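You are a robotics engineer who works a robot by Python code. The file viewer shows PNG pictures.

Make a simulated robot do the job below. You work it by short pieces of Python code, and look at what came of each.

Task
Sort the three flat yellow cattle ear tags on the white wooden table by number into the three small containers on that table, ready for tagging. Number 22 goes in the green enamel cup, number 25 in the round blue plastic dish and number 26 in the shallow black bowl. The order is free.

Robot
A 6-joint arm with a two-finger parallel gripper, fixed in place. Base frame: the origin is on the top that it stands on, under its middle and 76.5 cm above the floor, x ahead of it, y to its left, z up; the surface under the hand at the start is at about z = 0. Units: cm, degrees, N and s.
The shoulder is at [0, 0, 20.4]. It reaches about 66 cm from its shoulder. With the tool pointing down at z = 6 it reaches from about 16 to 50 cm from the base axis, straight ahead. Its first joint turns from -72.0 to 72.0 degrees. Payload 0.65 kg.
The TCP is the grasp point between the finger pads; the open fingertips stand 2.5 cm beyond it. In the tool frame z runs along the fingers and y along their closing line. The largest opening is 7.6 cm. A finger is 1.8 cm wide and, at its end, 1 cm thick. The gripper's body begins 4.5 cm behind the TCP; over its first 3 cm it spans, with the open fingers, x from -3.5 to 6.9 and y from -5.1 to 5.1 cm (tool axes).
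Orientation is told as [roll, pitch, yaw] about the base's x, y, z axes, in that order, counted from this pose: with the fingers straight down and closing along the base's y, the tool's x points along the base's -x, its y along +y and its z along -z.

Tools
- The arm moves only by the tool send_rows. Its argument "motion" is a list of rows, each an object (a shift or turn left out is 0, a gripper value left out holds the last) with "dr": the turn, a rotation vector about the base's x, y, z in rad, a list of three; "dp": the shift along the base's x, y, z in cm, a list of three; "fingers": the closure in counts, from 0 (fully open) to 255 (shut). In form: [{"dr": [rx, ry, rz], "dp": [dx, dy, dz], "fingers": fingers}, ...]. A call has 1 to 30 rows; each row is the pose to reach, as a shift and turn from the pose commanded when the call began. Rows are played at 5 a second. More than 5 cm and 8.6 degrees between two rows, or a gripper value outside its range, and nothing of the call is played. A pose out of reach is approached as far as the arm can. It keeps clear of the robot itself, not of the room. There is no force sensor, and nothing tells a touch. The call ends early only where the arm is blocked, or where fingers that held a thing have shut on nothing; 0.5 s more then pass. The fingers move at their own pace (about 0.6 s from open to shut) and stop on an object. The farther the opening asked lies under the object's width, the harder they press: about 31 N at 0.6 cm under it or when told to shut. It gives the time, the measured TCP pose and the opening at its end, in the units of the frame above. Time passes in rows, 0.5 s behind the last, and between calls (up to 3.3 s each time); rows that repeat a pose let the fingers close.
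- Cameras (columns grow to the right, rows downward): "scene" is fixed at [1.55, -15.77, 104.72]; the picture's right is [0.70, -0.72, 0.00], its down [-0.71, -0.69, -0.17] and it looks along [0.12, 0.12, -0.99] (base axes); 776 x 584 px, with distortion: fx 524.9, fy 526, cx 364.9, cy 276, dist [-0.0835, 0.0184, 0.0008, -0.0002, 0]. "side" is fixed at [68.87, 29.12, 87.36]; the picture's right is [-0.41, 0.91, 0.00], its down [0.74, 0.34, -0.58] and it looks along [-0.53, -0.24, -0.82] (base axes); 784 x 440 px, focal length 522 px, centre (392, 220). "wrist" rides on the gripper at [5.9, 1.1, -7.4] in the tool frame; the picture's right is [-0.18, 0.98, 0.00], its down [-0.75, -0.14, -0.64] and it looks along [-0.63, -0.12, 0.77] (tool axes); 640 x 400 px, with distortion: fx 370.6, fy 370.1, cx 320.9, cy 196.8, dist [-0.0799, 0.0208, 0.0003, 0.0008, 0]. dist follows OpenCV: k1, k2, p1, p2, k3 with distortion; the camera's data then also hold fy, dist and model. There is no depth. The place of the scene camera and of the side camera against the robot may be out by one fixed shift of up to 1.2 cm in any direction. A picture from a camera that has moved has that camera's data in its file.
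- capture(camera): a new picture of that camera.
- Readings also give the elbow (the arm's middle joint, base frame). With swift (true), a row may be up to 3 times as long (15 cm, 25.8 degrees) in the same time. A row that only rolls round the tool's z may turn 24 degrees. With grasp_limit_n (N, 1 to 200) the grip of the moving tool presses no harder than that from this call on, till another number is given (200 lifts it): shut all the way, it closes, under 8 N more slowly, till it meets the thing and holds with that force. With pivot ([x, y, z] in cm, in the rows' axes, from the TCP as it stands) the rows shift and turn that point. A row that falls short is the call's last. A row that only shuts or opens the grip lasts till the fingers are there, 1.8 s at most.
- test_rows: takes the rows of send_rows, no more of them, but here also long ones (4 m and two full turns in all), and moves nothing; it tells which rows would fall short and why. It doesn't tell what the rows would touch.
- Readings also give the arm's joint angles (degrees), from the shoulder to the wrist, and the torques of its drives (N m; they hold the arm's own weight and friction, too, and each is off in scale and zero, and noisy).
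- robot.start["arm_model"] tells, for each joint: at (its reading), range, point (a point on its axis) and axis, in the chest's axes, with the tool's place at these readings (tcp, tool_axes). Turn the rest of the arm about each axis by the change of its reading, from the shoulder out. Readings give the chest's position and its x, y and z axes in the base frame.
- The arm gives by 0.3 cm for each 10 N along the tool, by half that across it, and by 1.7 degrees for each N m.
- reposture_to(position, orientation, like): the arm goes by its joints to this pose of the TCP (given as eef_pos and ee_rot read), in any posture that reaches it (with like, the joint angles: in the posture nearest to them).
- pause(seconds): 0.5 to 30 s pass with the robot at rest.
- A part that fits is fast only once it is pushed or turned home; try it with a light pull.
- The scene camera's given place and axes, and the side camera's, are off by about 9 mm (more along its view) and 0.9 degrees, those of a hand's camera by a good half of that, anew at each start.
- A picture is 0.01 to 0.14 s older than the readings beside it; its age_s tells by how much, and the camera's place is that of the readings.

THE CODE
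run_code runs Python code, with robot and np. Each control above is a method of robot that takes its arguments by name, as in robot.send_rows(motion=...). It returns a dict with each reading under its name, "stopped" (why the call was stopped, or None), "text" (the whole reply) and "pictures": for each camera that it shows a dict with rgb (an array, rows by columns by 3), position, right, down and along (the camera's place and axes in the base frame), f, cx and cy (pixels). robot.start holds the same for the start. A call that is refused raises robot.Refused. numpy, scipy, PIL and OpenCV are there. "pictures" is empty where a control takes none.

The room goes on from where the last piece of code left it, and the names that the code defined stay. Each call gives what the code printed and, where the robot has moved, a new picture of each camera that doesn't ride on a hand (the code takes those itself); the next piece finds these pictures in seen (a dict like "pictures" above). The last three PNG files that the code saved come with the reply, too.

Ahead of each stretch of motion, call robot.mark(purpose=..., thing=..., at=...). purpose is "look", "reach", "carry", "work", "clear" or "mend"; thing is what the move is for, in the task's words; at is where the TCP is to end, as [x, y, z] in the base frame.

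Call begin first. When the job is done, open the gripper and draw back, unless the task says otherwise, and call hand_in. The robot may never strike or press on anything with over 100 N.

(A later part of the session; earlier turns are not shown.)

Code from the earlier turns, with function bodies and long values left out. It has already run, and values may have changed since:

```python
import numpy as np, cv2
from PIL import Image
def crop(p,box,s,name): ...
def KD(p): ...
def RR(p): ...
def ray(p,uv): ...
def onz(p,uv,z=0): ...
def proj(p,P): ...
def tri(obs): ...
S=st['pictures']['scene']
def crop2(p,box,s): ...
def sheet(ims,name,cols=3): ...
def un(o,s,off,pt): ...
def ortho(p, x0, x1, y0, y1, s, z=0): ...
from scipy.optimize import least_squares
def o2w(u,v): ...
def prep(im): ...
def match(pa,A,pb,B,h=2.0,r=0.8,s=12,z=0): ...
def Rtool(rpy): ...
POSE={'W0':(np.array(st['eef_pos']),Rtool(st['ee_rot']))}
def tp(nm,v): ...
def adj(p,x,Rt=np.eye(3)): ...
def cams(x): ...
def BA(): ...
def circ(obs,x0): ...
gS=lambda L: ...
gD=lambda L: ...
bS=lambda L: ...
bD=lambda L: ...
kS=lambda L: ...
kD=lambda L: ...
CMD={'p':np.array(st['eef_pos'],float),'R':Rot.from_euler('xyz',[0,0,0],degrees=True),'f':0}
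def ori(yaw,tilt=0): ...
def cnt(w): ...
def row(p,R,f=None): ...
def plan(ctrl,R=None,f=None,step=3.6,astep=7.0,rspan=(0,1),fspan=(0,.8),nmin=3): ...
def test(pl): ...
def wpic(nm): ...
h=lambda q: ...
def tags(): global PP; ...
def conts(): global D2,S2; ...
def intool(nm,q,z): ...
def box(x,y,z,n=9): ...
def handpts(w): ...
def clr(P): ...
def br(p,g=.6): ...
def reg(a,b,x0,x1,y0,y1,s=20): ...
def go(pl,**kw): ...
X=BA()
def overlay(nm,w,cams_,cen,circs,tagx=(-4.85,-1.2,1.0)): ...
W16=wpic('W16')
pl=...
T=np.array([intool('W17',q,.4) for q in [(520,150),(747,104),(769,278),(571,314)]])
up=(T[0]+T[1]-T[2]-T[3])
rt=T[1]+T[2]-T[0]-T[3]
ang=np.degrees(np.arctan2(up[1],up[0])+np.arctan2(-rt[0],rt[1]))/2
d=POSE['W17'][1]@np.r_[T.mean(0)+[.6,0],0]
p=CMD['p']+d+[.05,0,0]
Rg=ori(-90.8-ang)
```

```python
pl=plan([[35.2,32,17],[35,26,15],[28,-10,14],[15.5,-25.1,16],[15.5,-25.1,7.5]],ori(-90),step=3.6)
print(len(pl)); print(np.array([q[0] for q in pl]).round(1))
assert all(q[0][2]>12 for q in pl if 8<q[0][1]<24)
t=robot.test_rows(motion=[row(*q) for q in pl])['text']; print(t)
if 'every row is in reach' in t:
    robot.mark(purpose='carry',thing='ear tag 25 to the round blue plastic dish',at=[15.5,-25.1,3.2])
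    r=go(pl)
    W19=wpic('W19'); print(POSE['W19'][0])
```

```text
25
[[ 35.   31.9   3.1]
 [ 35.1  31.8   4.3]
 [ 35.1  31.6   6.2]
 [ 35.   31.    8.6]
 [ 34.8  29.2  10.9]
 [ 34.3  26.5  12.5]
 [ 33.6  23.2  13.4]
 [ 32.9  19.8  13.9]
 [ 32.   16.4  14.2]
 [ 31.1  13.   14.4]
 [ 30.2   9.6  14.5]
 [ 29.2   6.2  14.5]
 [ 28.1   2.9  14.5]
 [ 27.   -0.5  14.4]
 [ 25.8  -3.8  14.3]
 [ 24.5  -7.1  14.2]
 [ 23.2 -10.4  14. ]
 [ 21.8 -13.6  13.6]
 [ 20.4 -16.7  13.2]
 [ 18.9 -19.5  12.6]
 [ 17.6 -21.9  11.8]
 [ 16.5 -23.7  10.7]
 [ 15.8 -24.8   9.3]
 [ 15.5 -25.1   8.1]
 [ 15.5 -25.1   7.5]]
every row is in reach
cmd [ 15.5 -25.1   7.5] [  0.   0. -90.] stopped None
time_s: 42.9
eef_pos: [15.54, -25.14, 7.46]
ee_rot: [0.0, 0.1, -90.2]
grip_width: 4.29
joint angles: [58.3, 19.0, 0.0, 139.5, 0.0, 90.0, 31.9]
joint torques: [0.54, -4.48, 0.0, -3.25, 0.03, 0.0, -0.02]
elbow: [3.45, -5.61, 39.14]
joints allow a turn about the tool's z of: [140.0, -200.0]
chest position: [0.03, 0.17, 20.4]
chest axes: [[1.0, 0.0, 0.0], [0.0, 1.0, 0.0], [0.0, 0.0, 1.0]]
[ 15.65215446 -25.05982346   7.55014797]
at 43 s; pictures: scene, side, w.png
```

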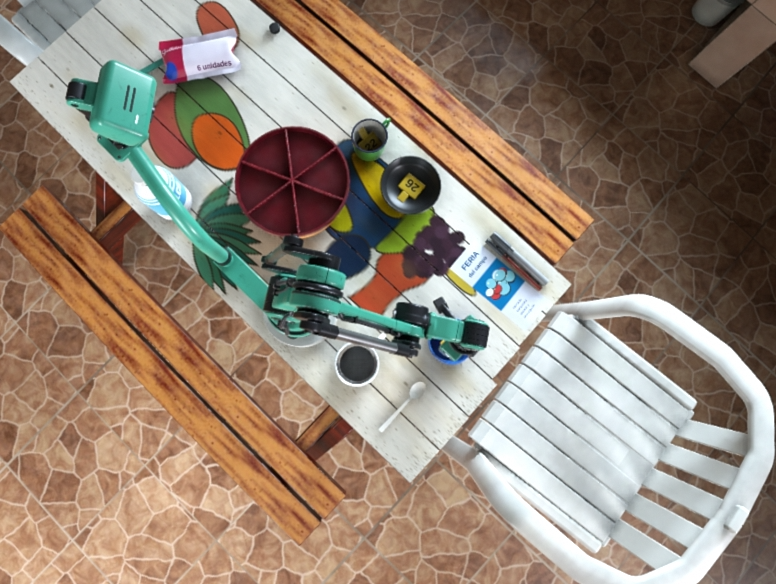

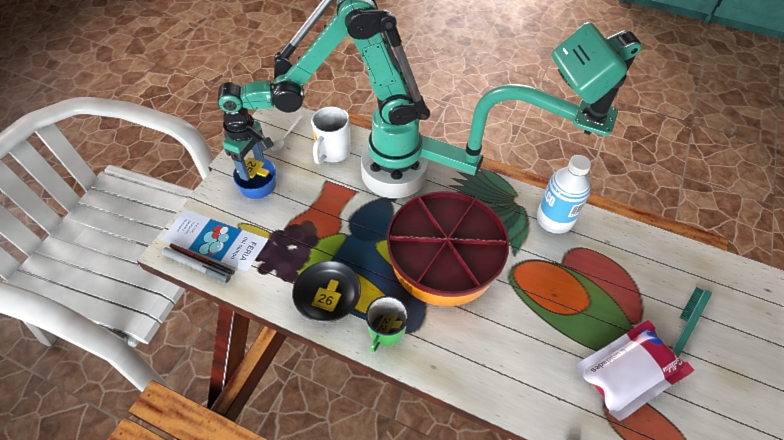

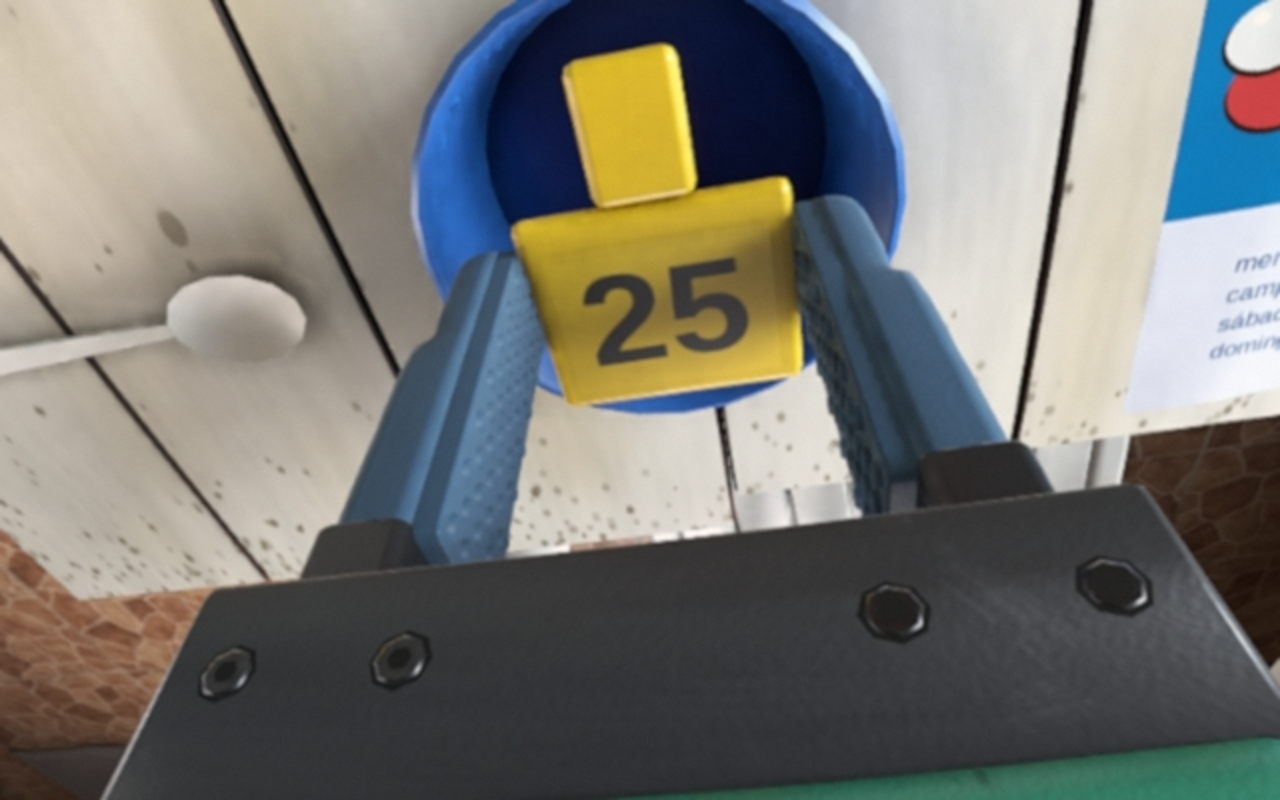

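```python
C=cams(X)
def fitc(L,z):
    Q=np.array([onz(C['W19'],h(q),z)[:2] for q in L]); s=least_squares(lambda x:np.linalg.norm(Q-x[:2],axis=1)-x[2],[15,-25,4]); print(s.x.round(2),np.abs(s.fun).max().round(2)); return s.x
cr=fitc([(515,0),(458,52),(427,110),(411,190),(428,275),(545,388),(660,413),(760,392),(895,248),(907,175),(886,92),(812,0)],3.55)
cf=fitc([(570,2),(515,55),(487,135),(503,212),(822,185),(824,115),(795,48),(745,2)],.3)
T=np.array([intool('W19',q,POSE['W19'][0][2]-2.1) for q in [(512,230),(790,184),(802,372),(570,405),(562,72),(676,50)]]); print(T)
xc=T[2:4,0].mean()+2.5
c=(cr[:2]+cf[:2])/2
d=np.r_[c,0]-np.r_[tp('W19',[xc*.7,0,0])[:2],0]; print(xc,d)
assert np.linalg.norm(d)<.8
p=CMD['p']+d; p[2]=3.05
r=go(plan([[p[0],p[1],6],p],step=1.4))
W20=wpic('W20'); print(POSE['W20'][0])
```

```text
[ 15.62 -25.03   4.36] 0.04
[ 15.61 -25.16   3.62] 0.03
[[ 1.34 -2.07]
 [ 1.33  2.1 ]
 [-2.17  2.1 ]
 [-2.18 -2.04]
 [ 3.45 -0.76]
 [ 3.45  0.76]]
0.3250000000000002 [-0.03799774 -0.26289399  0.        ]
cmd [ 15.46 -25.36   3.05] [  0.   0. -90.] stopped None
time_s: 44.0
eef_pos: [15.54, -25.33, 3.09]
ee_rot: [0.0, 0.1, -90.2]
grip_width: 4.29
joint angles: [58.5, 31.6, 0.0, 152.6, 0.0, 90.0, 31.7]
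joint torques: [-0.12, -5.13, -0.01, -2.7, 0.01, 0.02, 0.05]
elbow: [5.32, -8.79, 37.14]
joints allow a turn about the tool's z of: [140.0, -200.0]
chest position: [0.03, 0.17, 20.4]
chest axes: [[1.0, 0.0, 0.0], [0.0, 1.0, 0.0], [0.0, 0.0, 1.0]]
[ 15.64077841 -25.21338407   3.08379699]
at 44 s; pictures: scene, side, w.png
```

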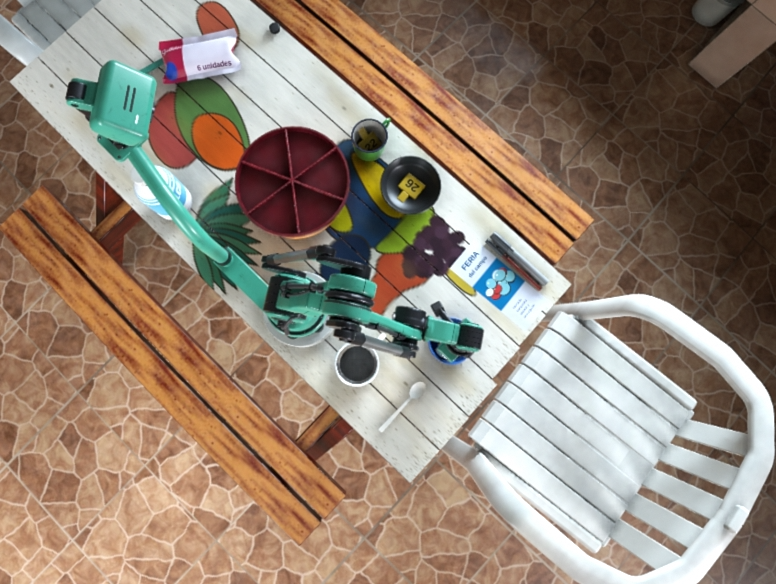

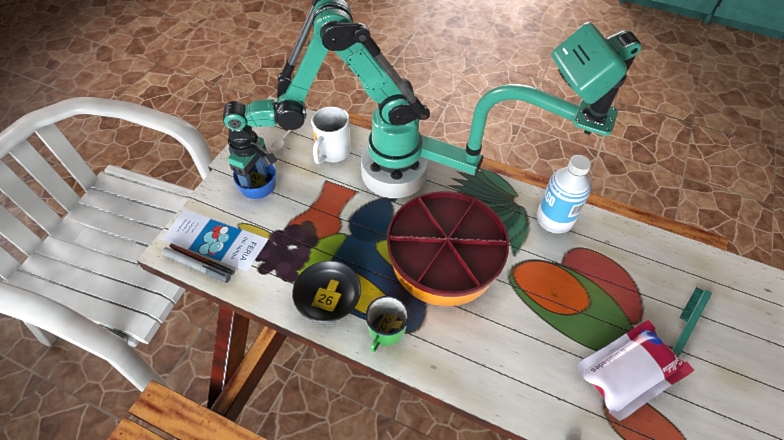

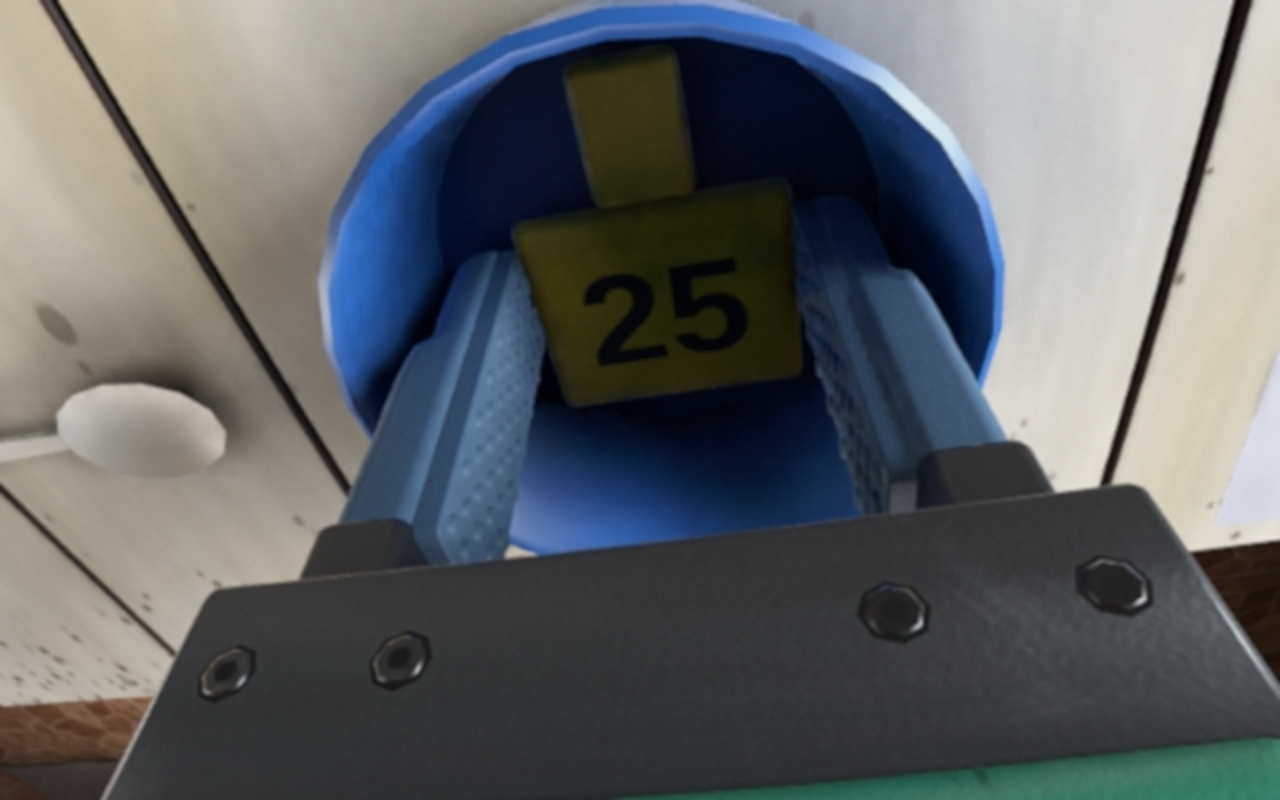

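```python
robot.mark(purpose='clear',thing='ear tag 25',at=[18,-20,20])
first=(CMD['p'].copy(),CMD['R'],cnt(4.8)); CMD['f']=cnt(4.8)
p=CMD['p']
pl=[first]+plan([[p[0],p[1],11],[p[0],p[1],16],[18,-20,20]],f=0,step=2.8,fspan=(.5,.95))
r=go(pl)
W21=wpic('W21')
s_=robot.capture(camera='scene')['pictures']['scene'];d_=robot.capture(camera='side')['pictures']['side']
sheet([crop2(br(s_),(340,110,450,220),5),crop2(br(d_),(290,250,410,360),5),crop2(br(s_),(396,286,506,396),5),Image.fromarray(cv2.absdiff(s_['rgb'],S['rgb'])).crop((0,0,600,500))],'a.png',2)
```

```text
cmd [ 18. -20.  20.] [  0.   0. -90.] stopped None
time_s: 46.9
eef_pos: [17.84, -19.99, 20.12]
ee_rot: [-0.1, -0.1, -89.9]
grip_width: 7.58
joint angles: [47.9, -8.2, 0.0, 100.3, -0.2, 90.0, 42.0]
joint torques: [0.51, -2.82, -0.07, -4.24, 0.07, 0.03, -0.02]
elbow: [-1.84, 2.04, 39.89]
joints allow a turn about the tool's z of: [130.0, -210.0]
chest position: [0.03, 0.17, 20.4]
chest axes: [[1.0, 0.0, 0.0], [0.0, 1.0, 0.0], [0.0, 0.0, 1.0]]
at 47 s; pictures: scene, side, w.png, a.png
```

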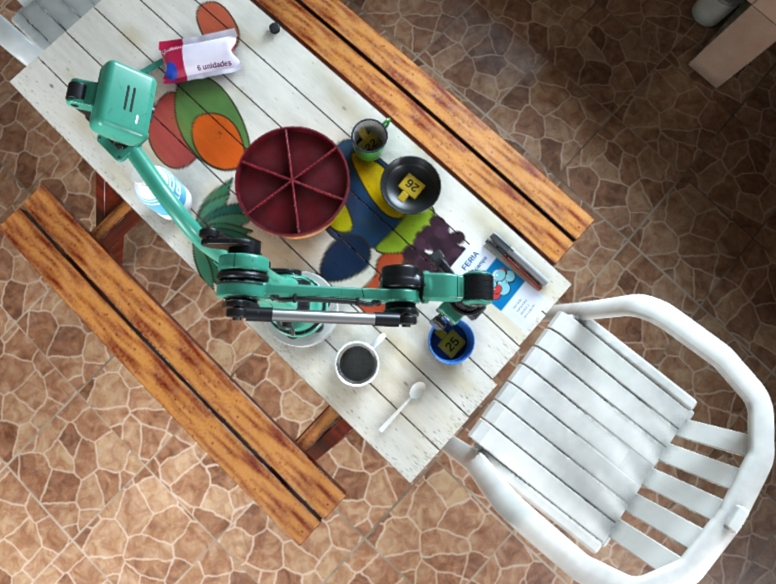

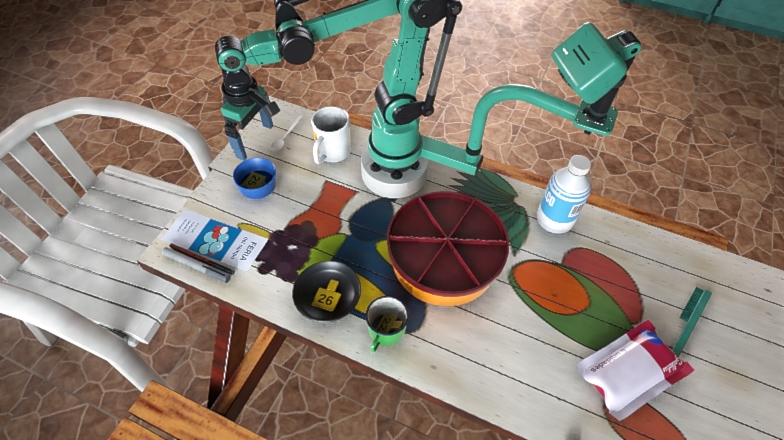

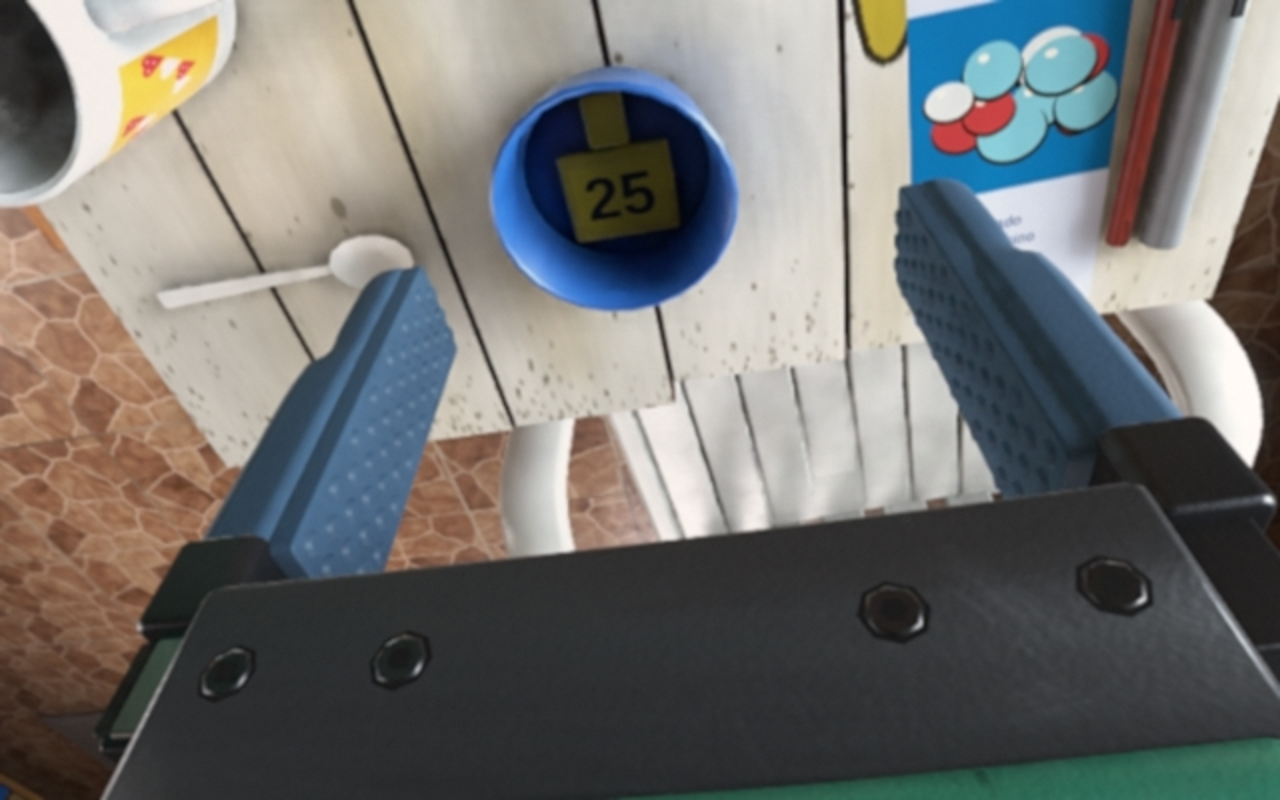

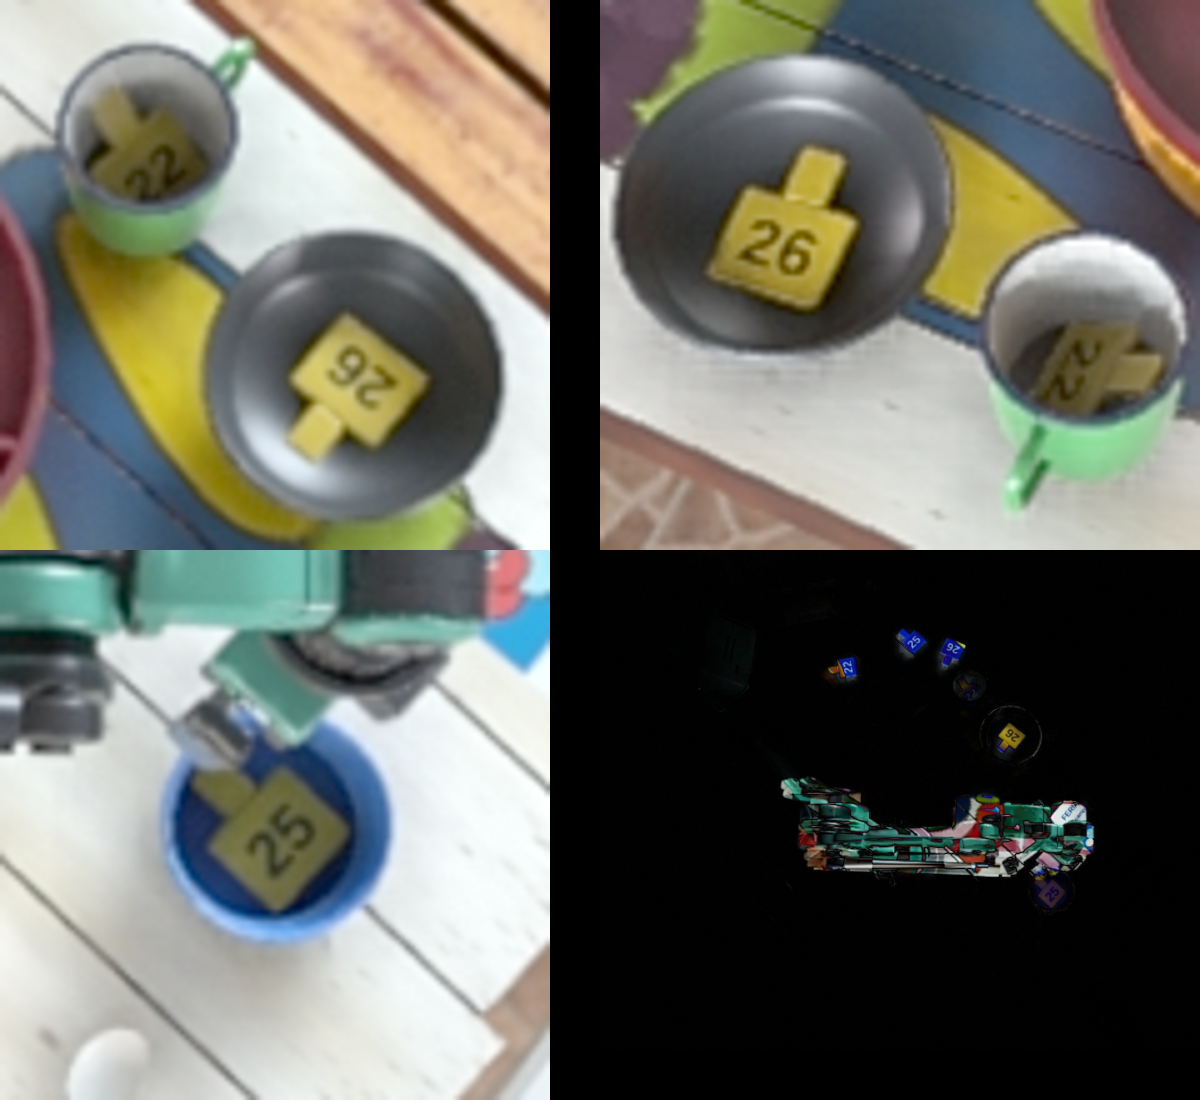

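Request:
hand_in()

```text
Handed in.
```

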